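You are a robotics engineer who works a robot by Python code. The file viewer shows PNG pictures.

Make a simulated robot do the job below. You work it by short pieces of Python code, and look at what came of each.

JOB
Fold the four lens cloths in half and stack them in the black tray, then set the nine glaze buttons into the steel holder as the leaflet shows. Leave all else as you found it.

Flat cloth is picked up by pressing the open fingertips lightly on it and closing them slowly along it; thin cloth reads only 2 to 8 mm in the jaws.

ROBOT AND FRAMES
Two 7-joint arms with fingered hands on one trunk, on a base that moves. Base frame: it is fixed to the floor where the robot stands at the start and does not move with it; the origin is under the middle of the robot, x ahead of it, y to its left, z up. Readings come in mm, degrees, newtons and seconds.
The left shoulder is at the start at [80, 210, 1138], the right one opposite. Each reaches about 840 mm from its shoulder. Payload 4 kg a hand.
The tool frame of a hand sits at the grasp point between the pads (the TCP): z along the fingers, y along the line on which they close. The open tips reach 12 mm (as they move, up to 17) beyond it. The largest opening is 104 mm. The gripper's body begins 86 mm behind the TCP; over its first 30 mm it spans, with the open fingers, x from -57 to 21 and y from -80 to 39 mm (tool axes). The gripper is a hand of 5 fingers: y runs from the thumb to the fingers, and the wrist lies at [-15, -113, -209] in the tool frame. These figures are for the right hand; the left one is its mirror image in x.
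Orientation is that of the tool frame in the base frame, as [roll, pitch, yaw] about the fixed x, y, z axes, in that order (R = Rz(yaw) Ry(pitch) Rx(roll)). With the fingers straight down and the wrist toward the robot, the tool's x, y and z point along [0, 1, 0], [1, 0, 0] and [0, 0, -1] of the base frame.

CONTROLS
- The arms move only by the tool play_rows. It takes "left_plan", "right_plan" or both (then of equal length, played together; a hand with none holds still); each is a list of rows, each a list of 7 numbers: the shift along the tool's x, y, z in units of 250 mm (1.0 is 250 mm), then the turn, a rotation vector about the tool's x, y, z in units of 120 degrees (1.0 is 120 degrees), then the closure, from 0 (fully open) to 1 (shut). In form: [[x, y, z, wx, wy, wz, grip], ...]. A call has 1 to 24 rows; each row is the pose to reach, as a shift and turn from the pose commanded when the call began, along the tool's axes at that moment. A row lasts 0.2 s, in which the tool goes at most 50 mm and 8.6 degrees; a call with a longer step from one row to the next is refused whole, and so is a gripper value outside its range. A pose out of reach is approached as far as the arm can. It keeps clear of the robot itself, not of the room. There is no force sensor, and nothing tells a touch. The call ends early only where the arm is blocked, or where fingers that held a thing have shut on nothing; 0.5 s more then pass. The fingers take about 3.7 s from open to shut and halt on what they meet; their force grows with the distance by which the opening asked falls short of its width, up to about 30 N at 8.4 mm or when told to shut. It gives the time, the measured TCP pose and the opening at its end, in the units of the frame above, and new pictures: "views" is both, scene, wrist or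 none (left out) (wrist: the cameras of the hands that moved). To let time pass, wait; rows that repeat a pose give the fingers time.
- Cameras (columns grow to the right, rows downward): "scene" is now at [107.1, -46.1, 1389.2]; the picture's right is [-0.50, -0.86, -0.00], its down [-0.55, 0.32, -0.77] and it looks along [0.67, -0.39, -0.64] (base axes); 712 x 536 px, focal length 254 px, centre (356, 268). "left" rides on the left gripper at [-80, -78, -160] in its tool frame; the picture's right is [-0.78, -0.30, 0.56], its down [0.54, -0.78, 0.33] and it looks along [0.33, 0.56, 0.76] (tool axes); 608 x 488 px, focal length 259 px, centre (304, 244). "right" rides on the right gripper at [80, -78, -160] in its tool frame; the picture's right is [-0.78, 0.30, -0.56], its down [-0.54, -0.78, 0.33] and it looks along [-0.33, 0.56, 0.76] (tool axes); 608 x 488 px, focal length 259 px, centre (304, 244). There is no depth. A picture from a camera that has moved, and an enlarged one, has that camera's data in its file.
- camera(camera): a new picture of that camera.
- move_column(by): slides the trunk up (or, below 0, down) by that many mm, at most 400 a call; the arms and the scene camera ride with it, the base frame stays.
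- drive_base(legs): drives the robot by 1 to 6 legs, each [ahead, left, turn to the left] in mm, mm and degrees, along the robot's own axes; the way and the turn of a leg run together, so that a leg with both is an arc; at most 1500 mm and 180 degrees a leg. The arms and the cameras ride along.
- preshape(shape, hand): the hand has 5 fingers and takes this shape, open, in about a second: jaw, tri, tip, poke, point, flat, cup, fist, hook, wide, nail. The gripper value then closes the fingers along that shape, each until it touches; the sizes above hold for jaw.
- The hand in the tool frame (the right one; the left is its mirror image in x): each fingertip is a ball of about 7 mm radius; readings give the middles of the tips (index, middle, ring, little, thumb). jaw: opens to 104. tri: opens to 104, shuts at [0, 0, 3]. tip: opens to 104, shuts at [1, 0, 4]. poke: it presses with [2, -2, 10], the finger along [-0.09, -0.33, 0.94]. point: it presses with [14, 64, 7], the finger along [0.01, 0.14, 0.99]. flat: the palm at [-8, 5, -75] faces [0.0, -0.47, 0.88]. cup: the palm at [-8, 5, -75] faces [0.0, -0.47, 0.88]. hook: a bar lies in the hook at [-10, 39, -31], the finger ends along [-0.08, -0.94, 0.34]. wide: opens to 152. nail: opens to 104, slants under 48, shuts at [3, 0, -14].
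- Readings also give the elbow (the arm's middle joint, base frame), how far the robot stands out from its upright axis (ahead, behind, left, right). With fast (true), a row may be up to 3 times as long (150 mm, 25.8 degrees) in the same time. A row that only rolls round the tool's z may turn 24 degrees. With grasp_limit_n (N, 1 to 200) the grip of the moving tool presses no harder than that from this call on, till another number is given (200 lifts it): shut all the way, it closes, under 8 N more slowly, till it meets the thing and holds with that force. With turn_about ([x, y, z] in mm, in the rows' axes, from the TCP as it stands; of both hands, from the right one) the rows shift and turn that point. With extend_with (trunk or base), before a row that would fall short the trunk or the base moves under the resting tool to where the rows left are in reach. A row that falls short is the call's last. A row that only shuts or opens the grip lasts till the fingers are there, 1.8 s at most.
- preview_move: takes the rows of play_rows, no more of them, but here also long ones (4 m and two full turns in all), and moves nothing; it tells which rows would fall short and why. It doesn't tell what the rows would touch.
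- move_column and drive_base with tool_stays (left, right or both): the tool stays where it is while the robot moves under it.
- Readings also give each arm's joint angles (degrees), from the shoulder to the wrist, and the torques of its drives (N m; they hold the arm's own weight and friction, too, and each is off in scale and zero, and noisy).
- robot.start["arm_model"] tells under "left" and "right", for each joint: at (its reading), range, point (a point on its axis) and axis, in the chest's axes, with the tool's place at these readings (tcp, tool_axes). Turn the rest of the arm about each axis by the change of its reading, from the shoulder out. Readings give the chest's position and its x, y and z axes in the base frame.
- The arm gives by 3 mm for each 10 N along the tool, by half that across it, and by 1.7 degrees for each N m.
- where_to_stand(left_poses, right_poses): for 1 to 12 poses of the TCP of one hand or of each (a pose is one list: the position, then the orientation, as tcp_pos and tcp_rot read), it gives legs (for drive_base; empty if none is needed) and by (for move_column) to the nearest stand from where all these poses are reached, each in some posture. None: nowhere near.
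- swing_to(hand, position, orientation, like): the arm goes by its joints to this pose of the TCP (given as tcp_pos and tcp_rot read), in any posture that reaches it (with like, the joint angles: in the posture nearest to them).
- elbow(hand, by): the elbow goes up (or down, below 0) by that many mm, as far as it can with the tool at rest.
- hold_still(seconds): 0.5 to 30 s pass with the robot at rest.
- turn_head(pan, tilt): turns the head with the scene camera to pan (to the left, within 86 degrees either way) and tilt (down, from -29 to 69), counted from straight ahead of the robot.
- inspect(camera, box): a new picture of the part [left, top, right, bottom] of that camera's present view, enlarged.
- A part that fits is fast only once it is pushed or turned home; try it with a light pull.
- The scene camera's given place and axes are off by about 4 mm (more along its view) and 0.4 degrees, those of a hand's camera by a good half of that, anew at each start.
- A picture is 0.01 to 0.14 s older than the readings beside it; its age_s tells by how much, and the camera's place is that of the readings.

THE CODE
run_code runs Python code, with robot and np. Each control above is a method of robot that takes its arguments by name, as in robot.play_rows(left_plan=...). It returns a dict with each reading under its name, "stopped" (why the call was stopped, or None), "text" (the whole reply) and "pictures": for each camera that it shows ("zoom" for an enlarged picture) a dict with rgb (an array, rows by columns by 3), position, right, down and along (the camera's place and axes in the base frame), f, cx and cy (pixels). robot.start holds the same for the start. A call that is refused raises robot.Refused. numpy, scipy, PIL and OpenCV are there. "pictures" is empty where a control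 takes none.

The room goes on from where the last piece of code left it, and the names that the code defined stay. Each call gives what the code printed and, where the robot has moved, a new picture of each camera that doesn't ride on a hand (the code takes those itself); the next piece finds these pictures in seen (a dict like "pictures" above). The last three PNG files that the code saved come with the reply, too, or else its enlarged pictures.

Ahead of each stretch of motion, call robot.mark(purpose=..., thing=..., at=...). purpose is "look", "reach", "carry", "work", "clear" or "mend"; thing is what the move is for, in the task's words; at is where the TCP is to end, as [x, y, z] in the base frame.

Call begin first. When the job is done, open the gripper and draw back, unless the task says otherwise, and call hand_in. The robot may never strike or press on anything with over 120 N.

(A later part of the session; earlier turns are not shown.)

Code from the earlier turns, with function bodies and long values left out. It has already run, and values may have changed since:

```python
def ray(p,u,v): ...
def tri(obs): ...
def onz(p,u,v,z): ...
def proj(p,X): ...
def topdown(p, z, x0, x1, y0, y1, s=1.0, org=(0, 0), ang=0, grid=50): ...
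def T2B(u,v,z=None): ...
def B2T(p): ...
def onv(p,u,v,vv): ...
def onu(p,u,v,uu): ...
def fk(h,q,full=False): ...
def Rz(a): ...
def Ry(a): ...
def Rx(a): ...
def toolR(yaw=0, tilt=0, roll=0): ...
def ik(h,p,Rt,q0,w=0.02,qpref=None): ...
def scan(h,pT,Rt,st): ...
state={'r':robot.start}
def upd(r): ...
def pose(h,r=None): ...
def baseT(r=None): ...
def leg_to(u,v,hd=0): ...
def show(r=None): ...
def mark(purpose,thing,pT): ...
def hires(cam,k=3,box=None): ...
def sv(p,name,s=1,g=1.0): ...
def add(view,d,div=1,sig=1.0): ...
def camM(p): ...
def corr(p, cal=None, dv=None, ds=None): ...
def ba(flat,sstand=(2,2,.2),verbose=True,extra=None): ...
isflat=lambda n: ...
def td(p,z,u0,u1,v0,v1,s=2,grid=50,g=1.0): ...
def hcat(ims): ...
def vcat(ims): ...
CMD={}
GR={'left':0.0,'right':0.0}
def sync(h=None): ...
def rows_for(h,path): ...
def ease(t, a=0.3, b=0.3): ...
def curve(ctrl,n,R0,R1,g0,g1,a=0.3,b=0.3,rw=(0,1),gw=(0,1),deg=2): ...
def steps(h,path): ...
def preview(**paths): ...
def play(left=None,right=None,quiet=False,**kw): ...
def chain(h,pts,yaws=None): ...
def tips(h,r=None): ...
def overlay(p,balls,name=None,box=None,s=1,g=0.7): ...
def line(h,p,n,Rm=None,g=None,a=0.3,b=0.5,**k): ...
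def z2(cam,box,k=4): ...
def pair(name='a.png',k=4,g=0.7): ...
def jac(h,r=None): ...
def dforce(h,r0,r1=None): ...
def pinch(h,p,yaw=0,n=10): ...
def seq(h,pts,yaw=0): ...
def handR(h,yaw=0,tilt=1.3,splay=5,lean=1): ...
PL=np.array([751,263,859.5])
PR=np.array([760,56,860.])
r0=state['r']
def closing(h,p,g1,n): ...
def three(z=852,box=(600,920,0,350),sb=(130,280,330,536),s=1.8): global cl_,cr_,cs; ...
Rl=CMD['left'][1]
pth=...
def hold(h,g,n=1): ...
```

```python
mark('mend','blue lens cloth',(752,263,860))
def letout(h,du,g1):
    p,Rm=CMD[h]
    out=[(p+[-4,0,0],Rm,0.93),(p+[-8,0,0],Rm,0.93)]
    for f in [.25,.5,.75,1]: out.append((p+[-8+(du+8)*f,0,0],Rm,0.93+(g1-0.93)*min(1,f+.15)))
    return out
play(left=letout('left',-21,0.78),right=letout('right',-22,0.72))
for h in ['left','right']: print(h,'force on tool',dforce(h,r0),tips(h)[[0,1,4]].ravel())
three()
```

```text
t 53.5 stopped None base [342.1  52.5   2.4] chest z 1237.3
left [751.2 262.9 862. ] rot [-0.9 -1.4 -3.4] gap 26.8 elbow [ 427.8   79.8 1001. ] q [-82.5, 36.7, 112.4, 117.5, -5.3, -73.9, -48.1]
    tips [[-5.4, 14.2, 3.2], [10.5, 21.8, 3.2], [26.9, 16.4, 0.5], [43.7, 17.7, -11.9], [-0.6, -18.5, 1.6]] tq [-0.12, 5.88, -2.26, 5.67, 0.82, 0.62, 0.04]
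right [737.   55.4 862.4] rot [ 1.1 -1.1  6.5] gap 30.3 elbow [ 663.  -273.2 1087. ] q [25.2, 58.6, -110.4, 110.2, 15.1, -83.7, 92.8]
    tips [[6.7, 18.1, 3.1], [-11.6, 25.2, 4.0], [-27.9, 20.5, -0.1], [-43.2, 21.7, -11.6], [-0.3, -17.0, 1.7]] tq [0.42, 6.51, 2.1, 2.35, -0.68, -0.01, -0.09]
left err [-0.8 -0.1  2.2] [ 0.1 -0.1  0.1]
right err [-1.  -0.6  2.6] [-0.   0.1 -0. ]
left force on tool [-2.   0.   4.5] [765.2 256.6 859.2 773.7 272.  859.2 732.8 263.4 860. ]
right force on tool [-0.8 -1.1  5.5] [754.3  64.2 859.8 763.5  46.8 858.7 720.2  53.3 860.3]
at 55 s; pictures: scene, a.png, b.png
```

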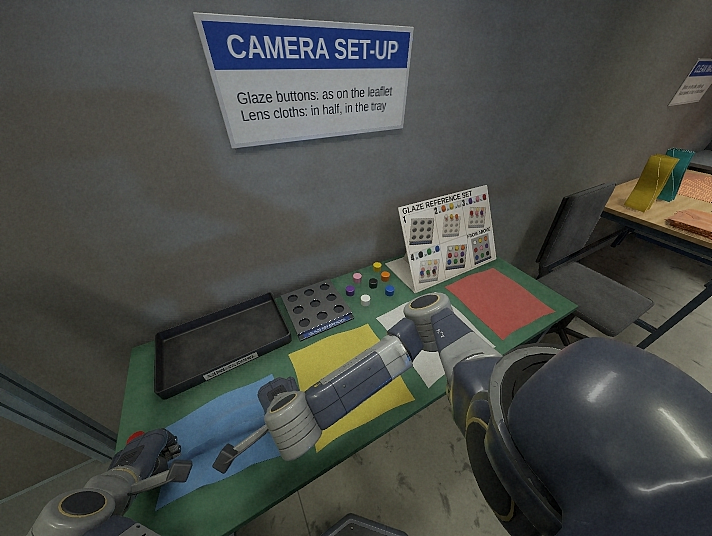

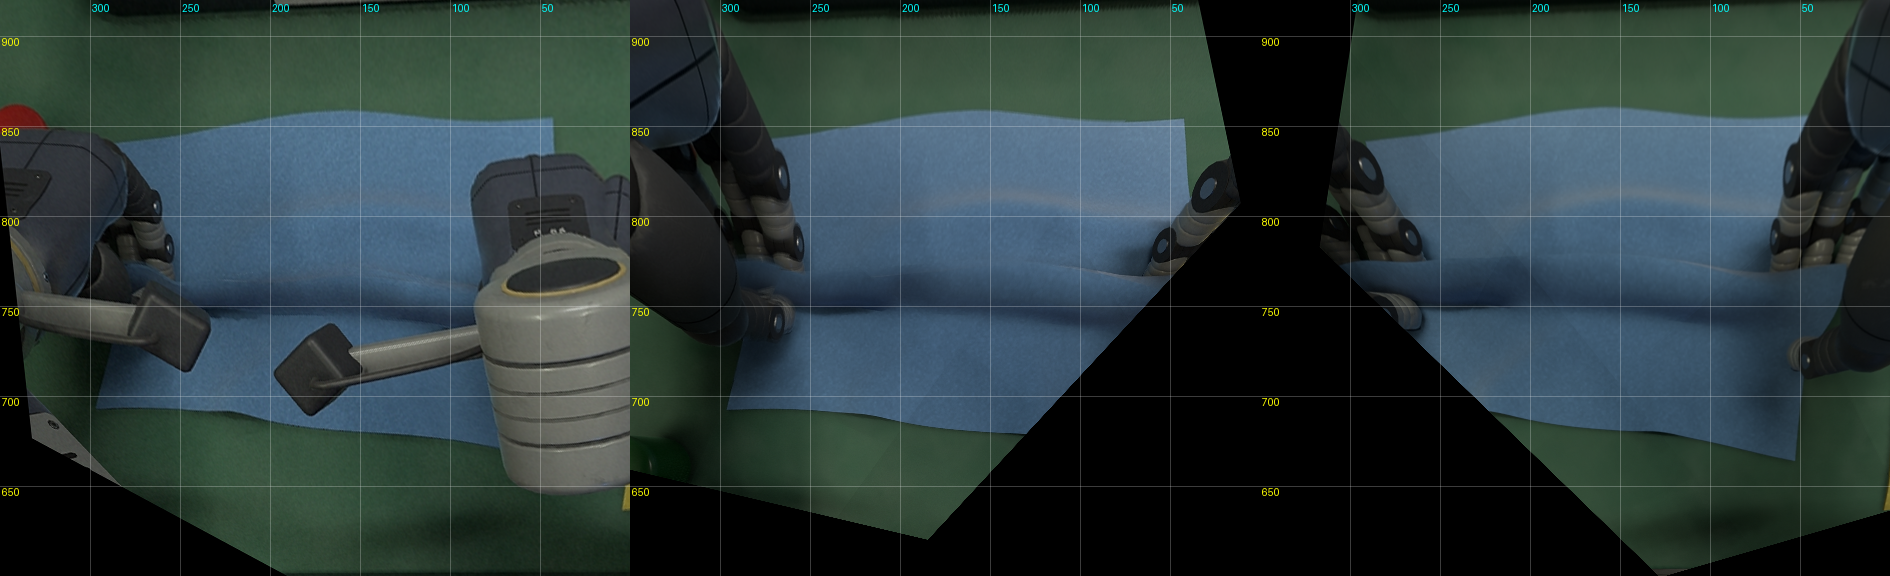

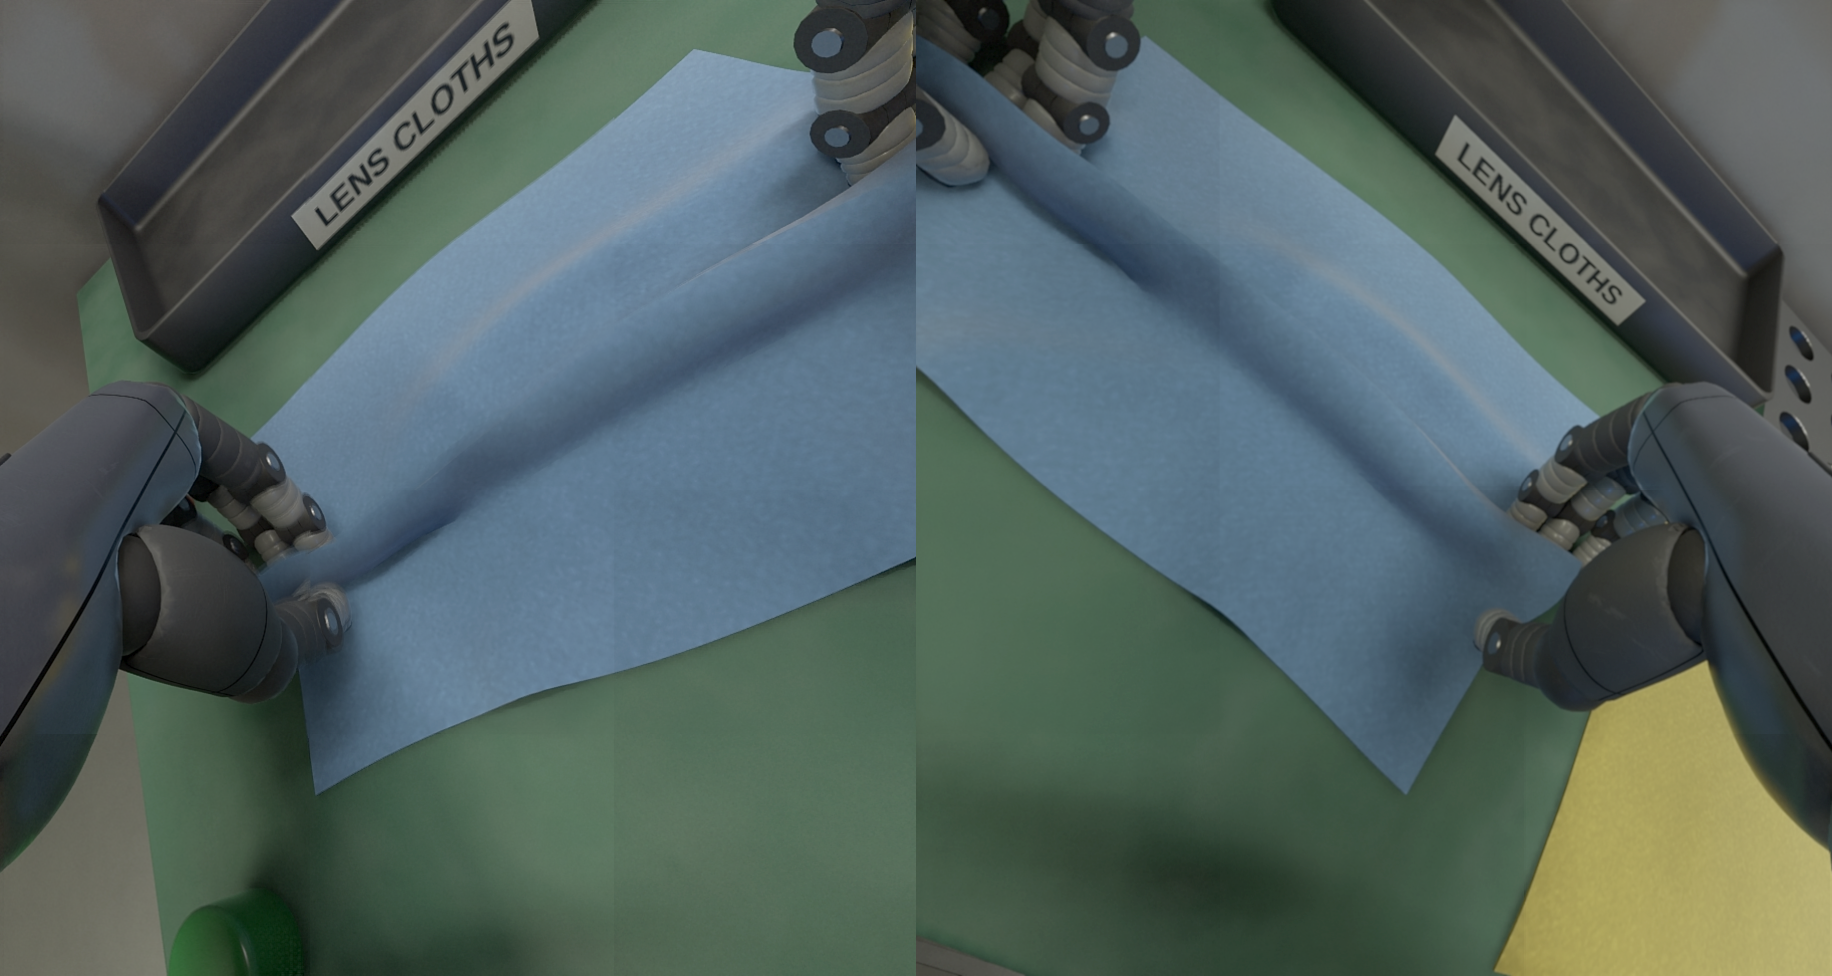

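```python
def thumb_at(h,pt,g,tilt,yaw=1.5):
    Rm=handR(h,yaw,tilt);y=-(7+52*(1-g));return (np.array(pt,float)-Rm@[0,y,3.0],Rm,g)
def tp(h,u0,v,du):
    return [thumb_at(h,(u0,v,863),.62,3),thumb_at(h,(u0,v,864),.55,5),thumb_at(h,(u0,v,863),.5,6),thumb_at(h,(u0,v,861),.5,6),thumb_at(h,(u0,v,858),.5,6),thumb_at(h,(u0,v,857.3),.5,6)]+[thumb_at(h,(u0+du*f,v,857.3),.5,6) for f in (.1,.3,.55,.8,1)]+[thumb_at(h,(u0+du,v,z),.5,6) for z in (860,864)]
a=tp('left',730,264,-22);b=tp('right',718,60,-25)
r=preview(left=a,right=b)
if 'every row is in reach' in r['text']:
    mark('mend','blue lens cloth',a[-1][0])
    play(left=a,right=b)
    for h in ['left','right']: print(h,tips(h)[[0,1,4]].ravel())
    three()
```

```text
{'left': array([8.9, 2. ]), 'right': array([12.1,  2. ])} every row is in reach
left fingertips at the last pose, as now bent (base frame): [[791.0, -39.0, 867.0], [804.0, -27.0, 868.0], [803.0, -9.0, 871.0], [812.0, 5.0, 883.0], [775.0, -25.0, 867.0]]
right fingertips at the last pose, as now bent (base frame): [[720.0, -209.0, 869.0], [715.0, -225.0, 868.0], [711.0, -242.0, 872.0], [708.0, -257.0, 884.0], [677.0, -204.0, 865.0]]
t 58.1 stopped None base [342.   52.6   2.4] chest z 1236.7
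left [740.1 261.8 870.5] rot [-1.4 -6.  -3.5] gap 46.0 elbow [ 408.1   69.8 1009. ] q [-89.1, 38.5, 121.4, 121.9, 1.7, -71.0, -52.7]
    tips [[-5.9, 28.1, 1.9], [11.0, 30.5, 3.3], [27.6, 29.2, 0.1], [43.8, 31.2, -12.1], [0.0, -29.2, 3.4]] tq [0.39, 4.91, -2.28, 7.45, 1.03, 0.61, 0.08]
right [725.2  63.6 870.3] rot [ 1.3 -5.7  6.4] gap 54.1 elbow [ 663.6 -261.1 1080. ] q [22.7, 57.0, -112.5, 112.9, 8.2, -88.7, 97.1]
    tips [[5.7, 33.2, 4.5], [-11.1, 33.3, 4.3], [-28.5, 34.1, 0.0], [-40.6, 35.7, -11.7], [-0.6, -35.7, 2.7]] tq [-0.08, 6.75, 2.89, 3.59, -0.85, -0.13, -0.12]
left err [-0.3 -0.2  0.1] [-0.2  0.   0. ]
right err [-0.1  0.  -0.1] [-0.   0.2 -0.1]
left [767.9 254.2 871.7 771.5 270.9 870.2 711.5 263.5 864.1]
right [757.8  73.1 869.3 759.8  56.4 869.2 690.2  59.2 864. ]
at 58 s; pictures: scene, a.png, b.png
```

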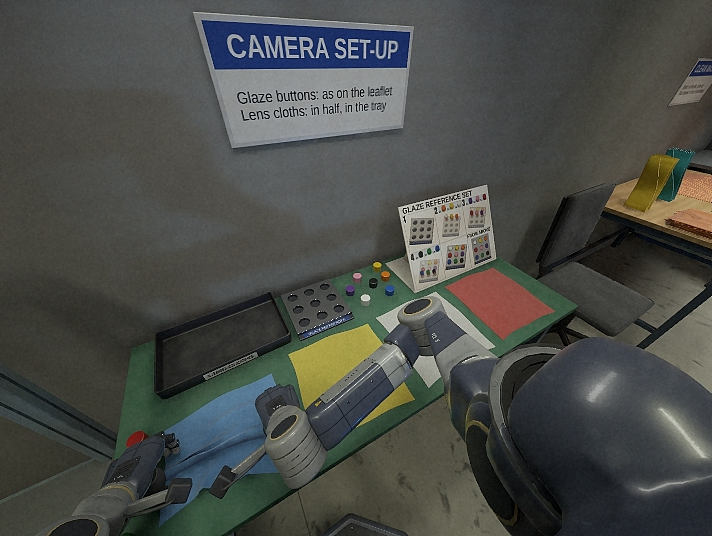

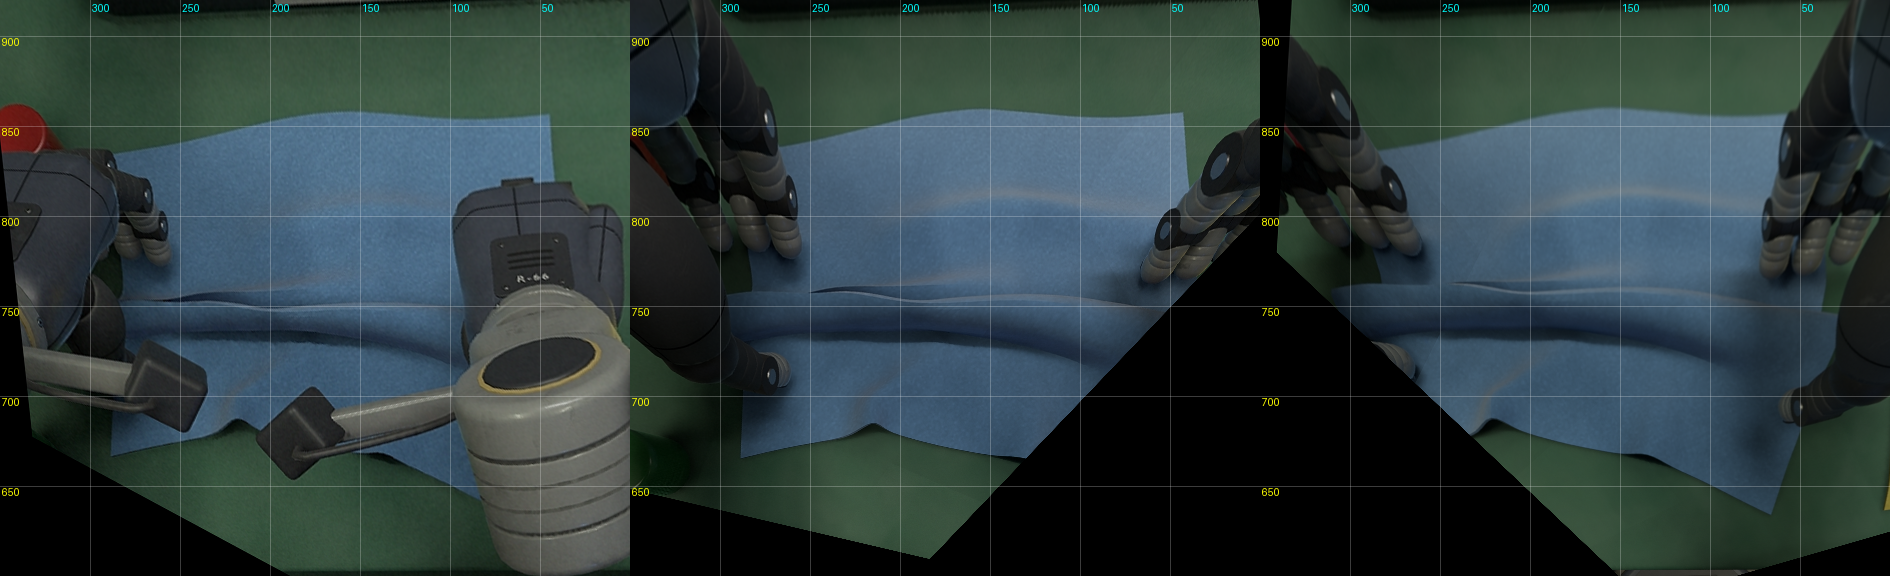

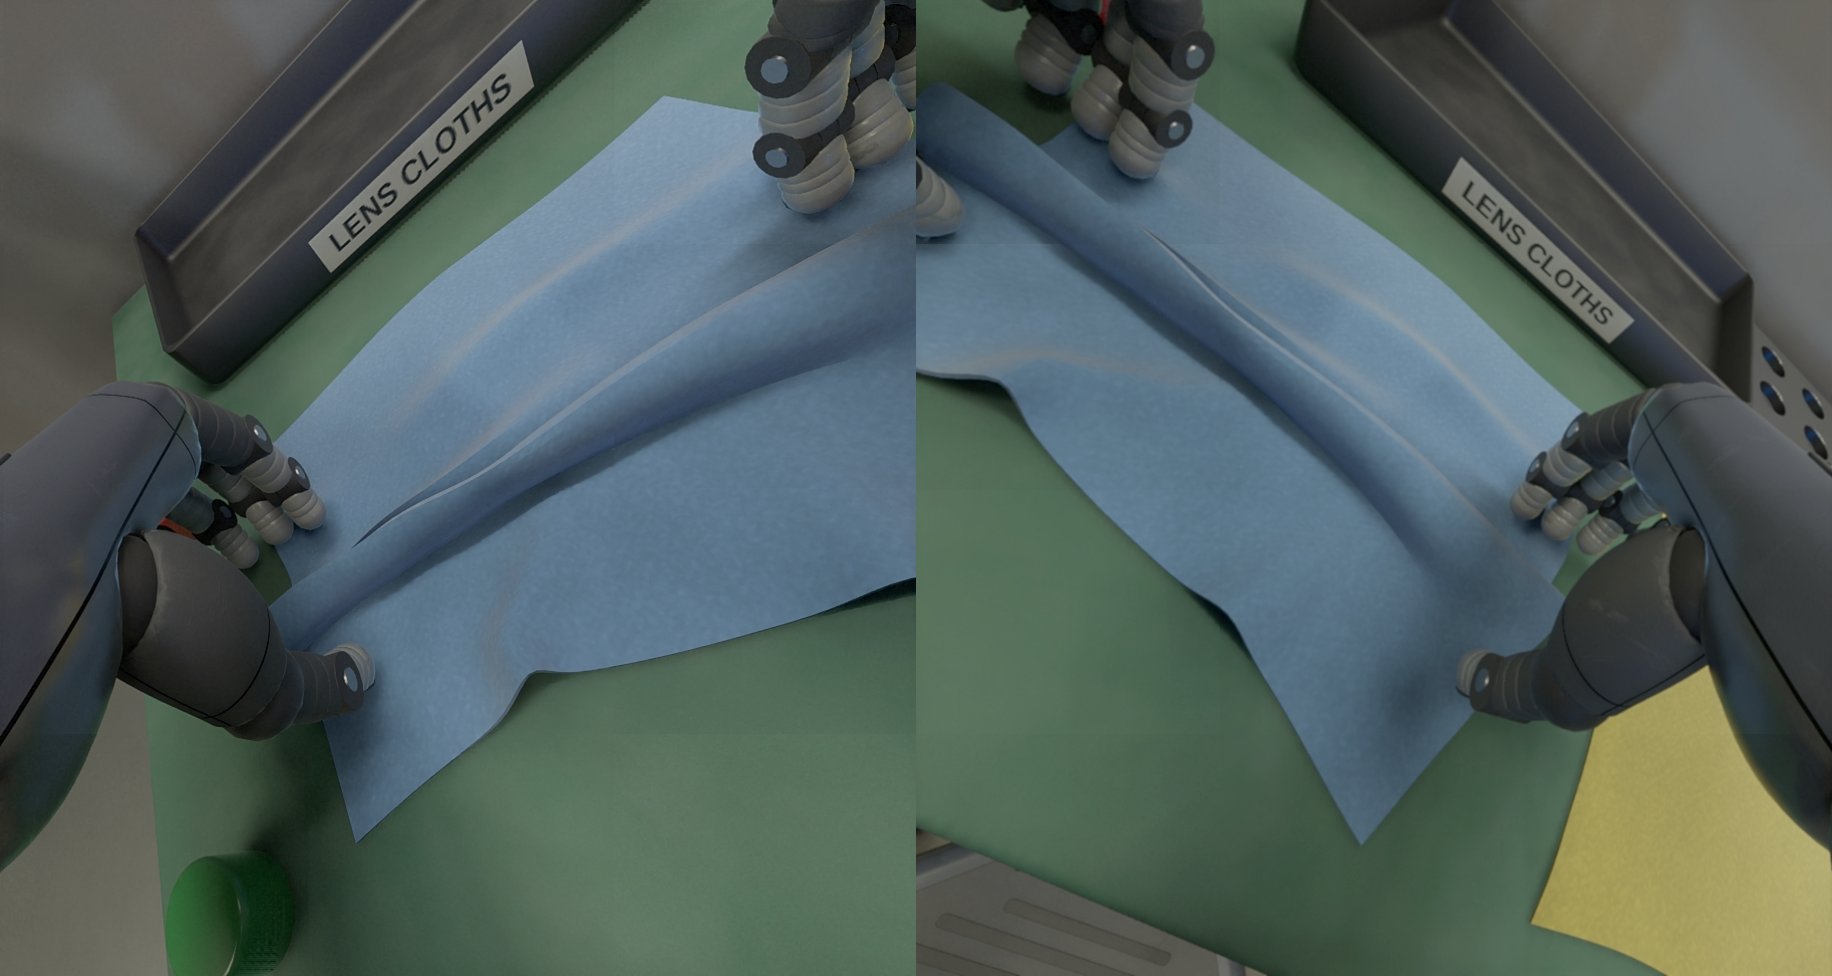

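```python
def spread(h,u,v,g0,du):
    R1=handR(h,1.5,1.8);R2=handR(h,1.5,1.3);p0=CMD[h][0]
    out=[(np.array([(u+p0[0])/2,v,869.]),handR(h,1.5,4),(g0+GR[h])/2),(np.array([u,v,867.]),R1,g0),(np.array([u,v,863.5]),R1,g0),(np.array([u,v,860.5]),R1,g0),(np.array([u,v,859.3]),R1,g0)]
    n=14
    for i in range(1,n+1):
        f=min(1,i/(n-2));out.append((np.array([u+du*i/n,v,859.3-0.6*f]),R1,g0*(1-f)))
    out+=[(np.array([u+du,v,z]),R2,0) for z in (862,867,871)]
    return out
mark('mend','blue lens cloth',(756,264,871))
play(left=spread('left',746,264,.64,10),right=spread('right',727,62,.48,18))
three()
```

```text
t 63.7 stopped None base [342.1  52.6   2.4] chest z 1237.4
left [755.4 265.1 870.4] rot [-1.2 -1.3 -3.6] gap 103.8 elbow [433.6  84.3 998. ] q [-80.1, 35.7, 109.0, 117.9, -5.8, -76.4, -47.0]
    tips [[-6.7, 58.7, 2.5], [10.7, 58.5, 3.9], [28.3, 59.1, -0.1], [43.4, 54.1, -16.7], [0.1, -59.3, 2.9]] tq [-0.09, 6.76, -2.66, 6.98, 0.77, 0.72, 0.14]
right [744.3  62.3 870.1] rot [ 1.1 -1.4  6.6] gap 100.0 elbow [ 668.  -266.9 1091. ] q [23.5, 59.5, -108.3, 109.6, 16.4, -84.3, 92.3]
    tips [[6.4, 59.2, 3.2], [-11.0, 58.8, 3.7], [-28.6, 59.9, -0.6], [-43.6, 57.0, -19.4], [0.0, -59.3, 1.3]] tq [0.67, 7.49, 3.24, 3.12, -0.62, 0.04, -0.18]
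left err [-0.6  1.1 -0.6] [-0.2  0.  -0.1]
right err [-0.7  0.3 -0.9] [ 0.  -0.2  0.1]
at 64 s; pictures: scene, a.png, b.png
```

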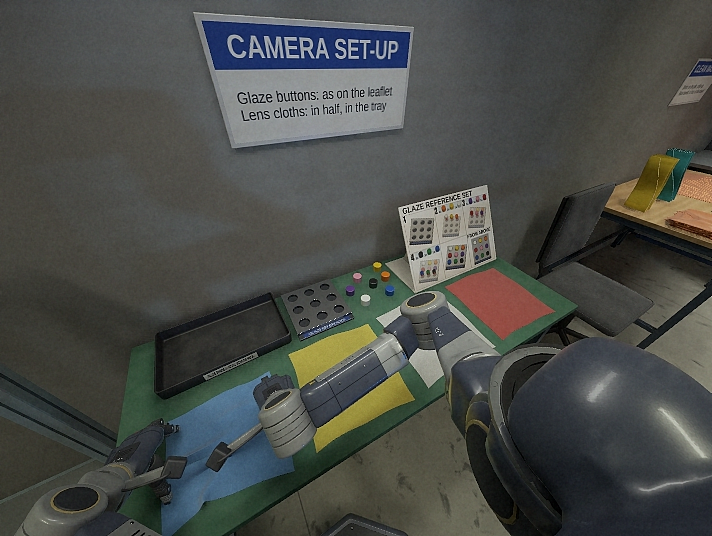

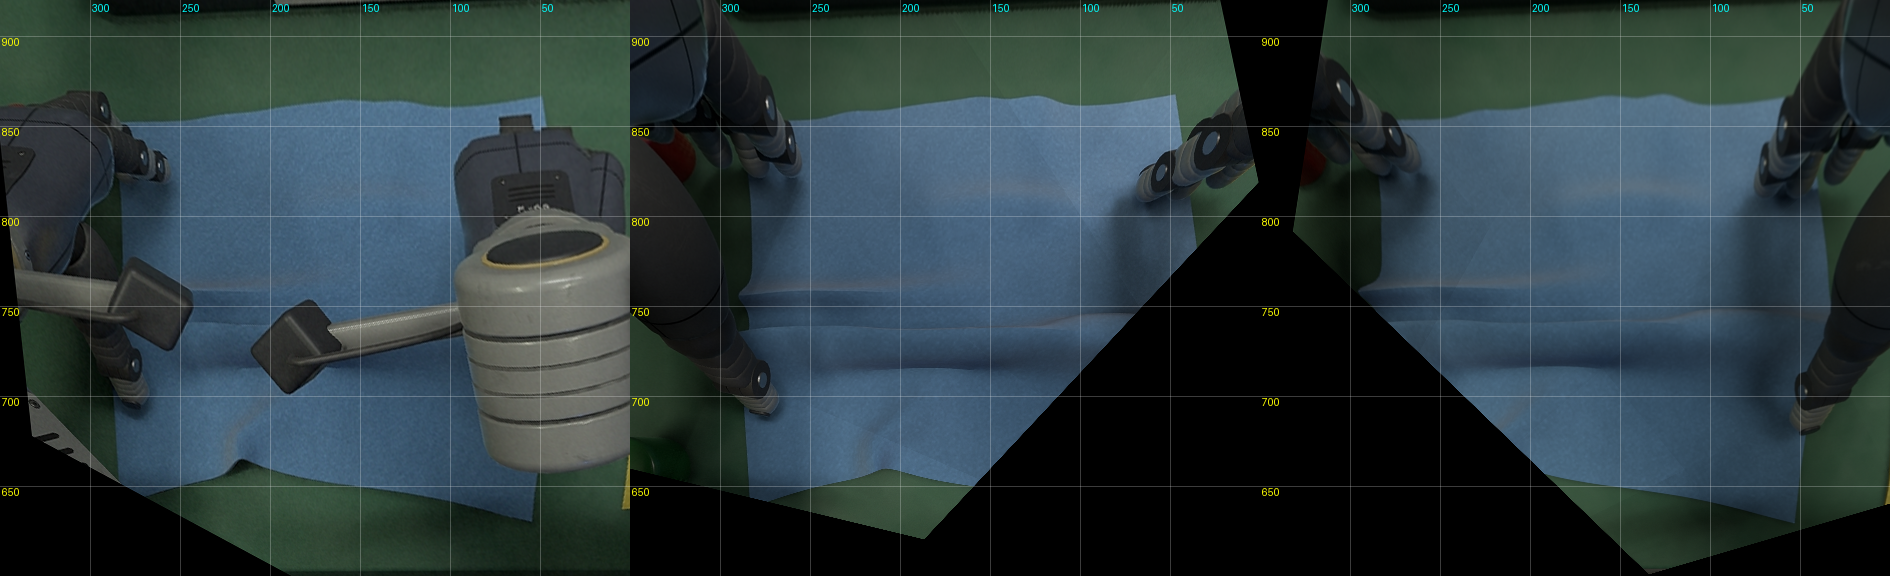

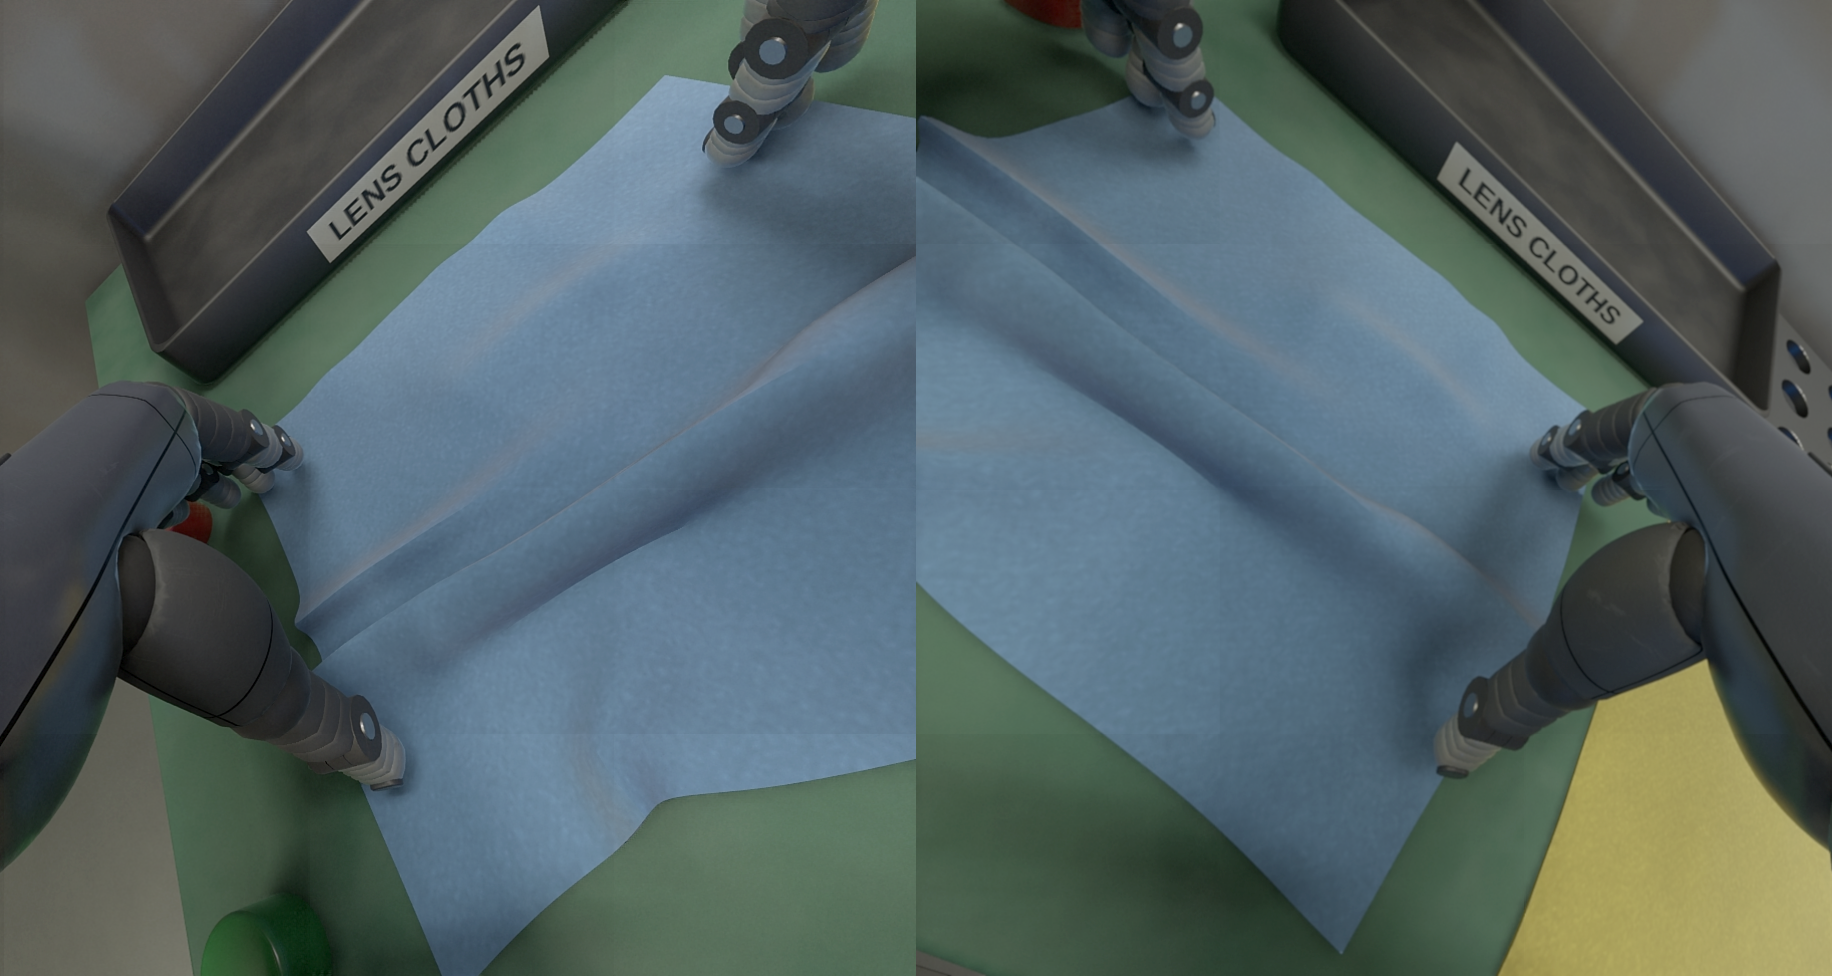

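```python
sync()
def handR(h,yaw=0,tilt=0.0,splay=5,lean=0):
    s=1 if h=='left' else -1
    return toolR(yaw-s*splay,tilt,-s*lean)
def spread(h,u,v,g0,du):
    R1=handR(h,1.5,-0.2);p0=CMD[h][0]
    out=[(np.array([u+(p0[0]-u)*(1-f),v,870.]),R1,g0*min(1,f*1.2)) for f in np.linspace(0,1,9)[1:]]
    out+=[(np.array([u,v,z]),R1,g0) for z in (865,861,859.3)]
    n=10
    for i in range(1,n+1):
        f=min(1,i/(n-1));out.append((np.array([u+du*i/n,v,859.3-0.4*f]),R1,g0*(1-f)))
    out+=[(np.array([u+du,v,z]),R1,0) for z in (862,867,870)]
    return out
a=spread('left',744,264,.44,16);b=spread('right',744,62,.25,10)
r=preview(left=a,right=b)
if 'every row is in reach' in r['text']:
    mark('mend','blue lens cloth',a[-1][0])
    play(left=a,right=b)
    three()
```

```text
{'left': array([5. , 1.9]), 'right': array([5., 2.])} every row is in reach
left fingertips at the last pose, as now bent (base frame): [[854.0, -67.0, 867.0], [862.0, -52.0, 866.0], [869.0, -36.0, 870.0], [871.0, -21.0, 887.0], [750.0, -11.0, 869.0]]
right fingertips at the last pose, as now bent (base frame): [[782.0, -231.0, 867.0], [778.0, -248.0, 866.0], [774.0, -265.0, 870.0], [768.0, -278.0, 889.0], [667.0, -206.0, 870.0]]
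t 69.0 stopped None base [342.2  52.6   2.4] chest z 1236.9
left [759.9 263.2 870.6] rot [ 0.   0.3 -3.6] gap 95.5 elbow [438.2  86.1 997. ] q [-78.6, 35.9, 105.4, 116.8, -9.6, -76.7, -45.1]
    tips [[-6.3, 57.9, 3.4], [10.5, 58.1, 4.1], [28.4, 60.1, -0.3], [42.5, 57.2, -18.6], [0.1, -59.3, 2.9]] tq [0.48, 6.33, -2.71, 6.77, 0.74, 0.68, 0.1]
right [754.   61.9 870.5] rot [-0.   0.4  6.6] gap 96.5 elbow [ 672.3 -264.1 1096. ] q [22.6, 60.9, -106.0, 107.3, 20.6, -83.7, 89.7]
    tips [[5.7, 55.4, 3.7], [-11.2, 59.7, 4.3], [-28.1, 58.6, 1.4], [-43.6, 57.0, -19.4], [0.0, -59.3, 1.3]] tq [-0.14, 7.91, 3.25, 2.94, -0.55, -0.1, -0.18]
left err [-0.1 -0.8  0.6] [ 0.   0.1 -0.1]
right err [-0.  -0.1  0.5] [-0.   0.2  0.1]
at 71 s; pictures: scene, a.png, b.png
```

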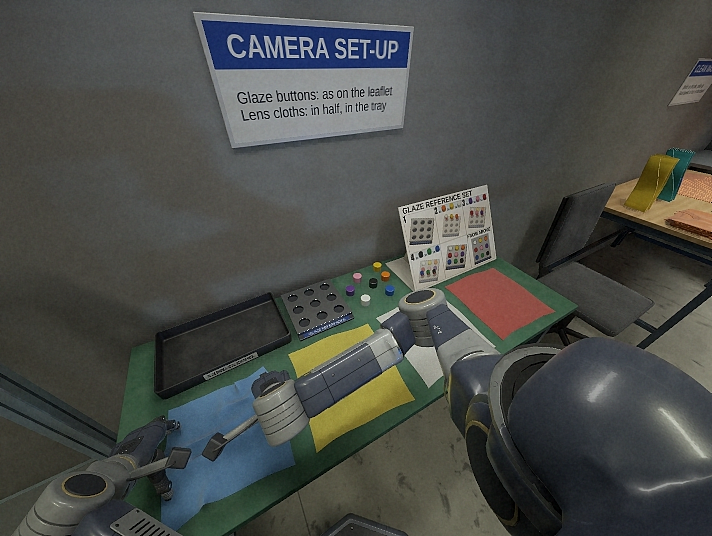

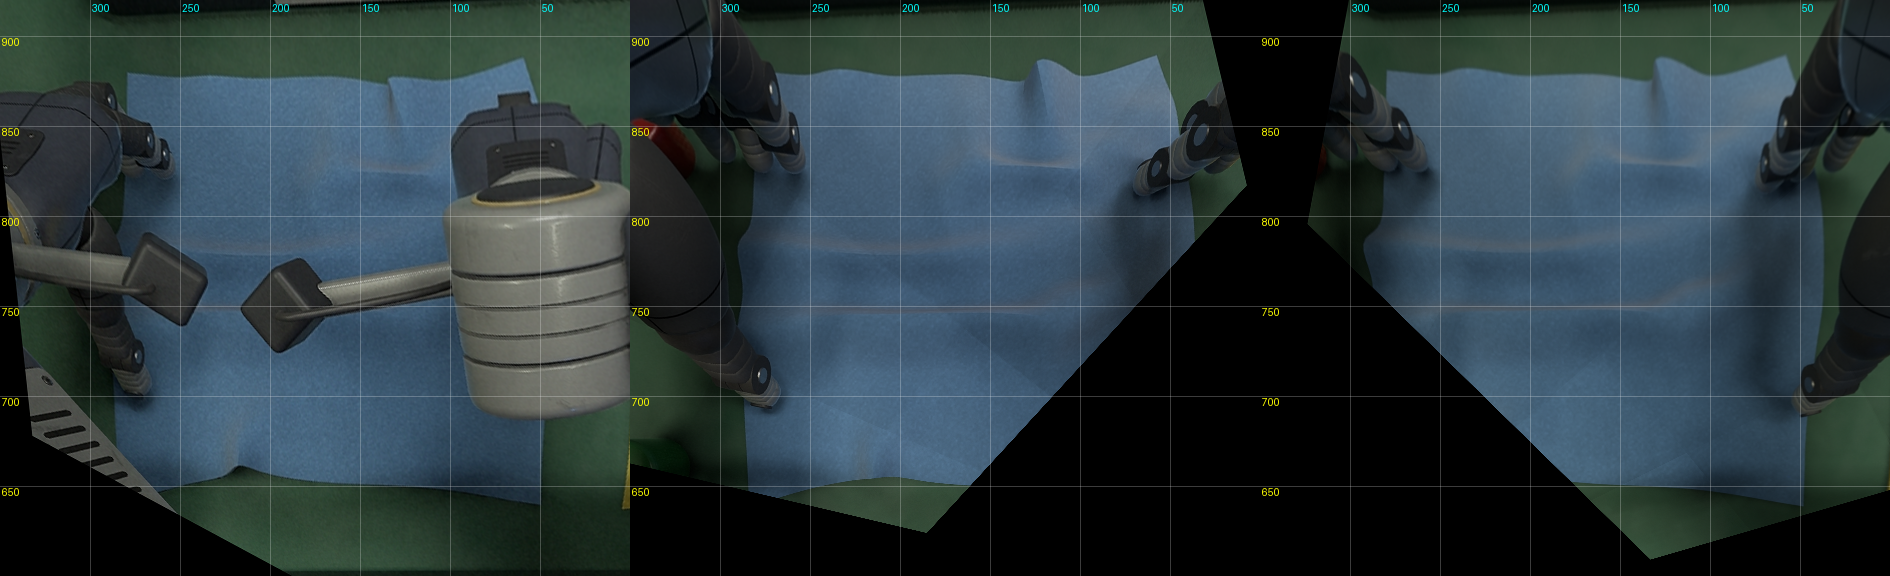

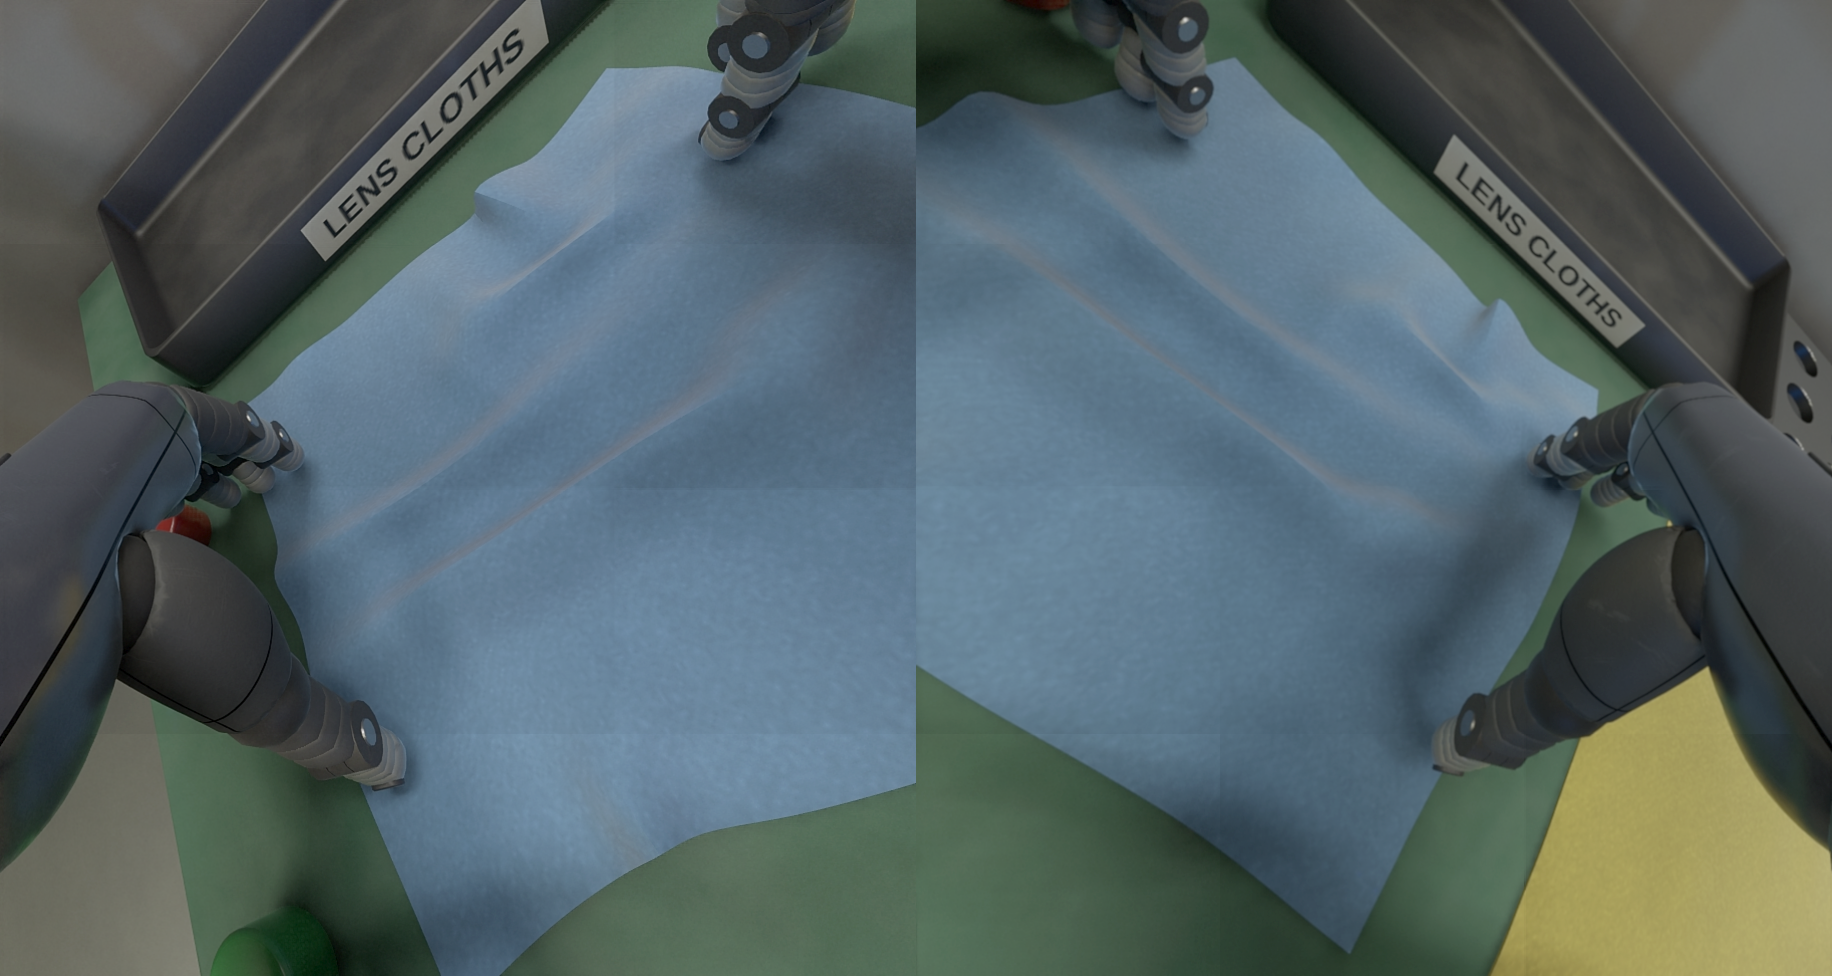

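```python
sync()
def gather(h,u,v,g0,yaw,n=8,zp=859.6,tilt=0.4):
    R1=handR(h,yaw,tilt);p0=CMD[h][0];gs=GR[h]
    out=[(p0+(np.array([u,v,869.])-p0)*f,R1,gs+(g0-gs)*min(1,f*1.25)) for f in np.linspace(0,1,n+1)[1:]]
    out+=[(np.array([u,v,z]),R1,g0) for z in (866,863,860.5,zp)]
    out+=[(np.array([u,v,zp]),R1,1)]*2
    return out
a=gather('left',762,264,.54,0.5);b=gather('right',763,60,.52,0.5)
mark('work','blue lens cloth',a[-1][0])
play(left=a,right=b)
for h in ['left','right']: print(h,tips(h)[[0,1,4]].ravel())
three()
```

```text
t 76.2 stopped None base [342.1  52.6   2.4] chest z 1237.0
left [763.  264.  861.6] rot [-0.  -0.8 -4.4] gap 7.9 elbow [434.9  89.1 995. ] q [-79.5, 34.9, 107.4, 115.3, -6.9, -74.5, -46.5]
    tips [[-7.9, 5.5, 3.1], [10.5, 7.0, 2.4], [28.3, 4.7, 0.0], [43.5, 7.1, -11.7], [-2.5, -6.3, -1.3]] tq [0.48, 5.05, -1.22, 4.79, -0.26, -0.31, 0.03]
right [763.1  59.6 861.5] rot [ 0.  -0.3  5.5] gap 11.7 elbow [ 669.5 -265.2 1091. ] q [22.9, 59.9, -106.5, 105.1, 18.8, -82.3, 90.0]
    tips [[5.4, 3.7, 3.4], [-10.9, 10.5, -0.3], [-27.4, 7.7, -0.8], [-42.3, 10.0, -12.1], [-1.9, -6.0, -0.9]] tq [0.68, 6.64, 1.91, 2.98, -0.08, 0.1, -0.15]
left err [1. 0. 2.] [-0.  -0.4  0.1]
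right err [ 0.1 -0.4  1.9] [-0.   0.1 -0. ]
left [768.  255.7 858.6 770.9 274.  859.3 756.6 262.  862.8]
right [766.2  65.3 858.1 774.5  49.7 861.9 757.3  57.1 862.4]
at 77 s; pictures: scene, a.png, b.png
```

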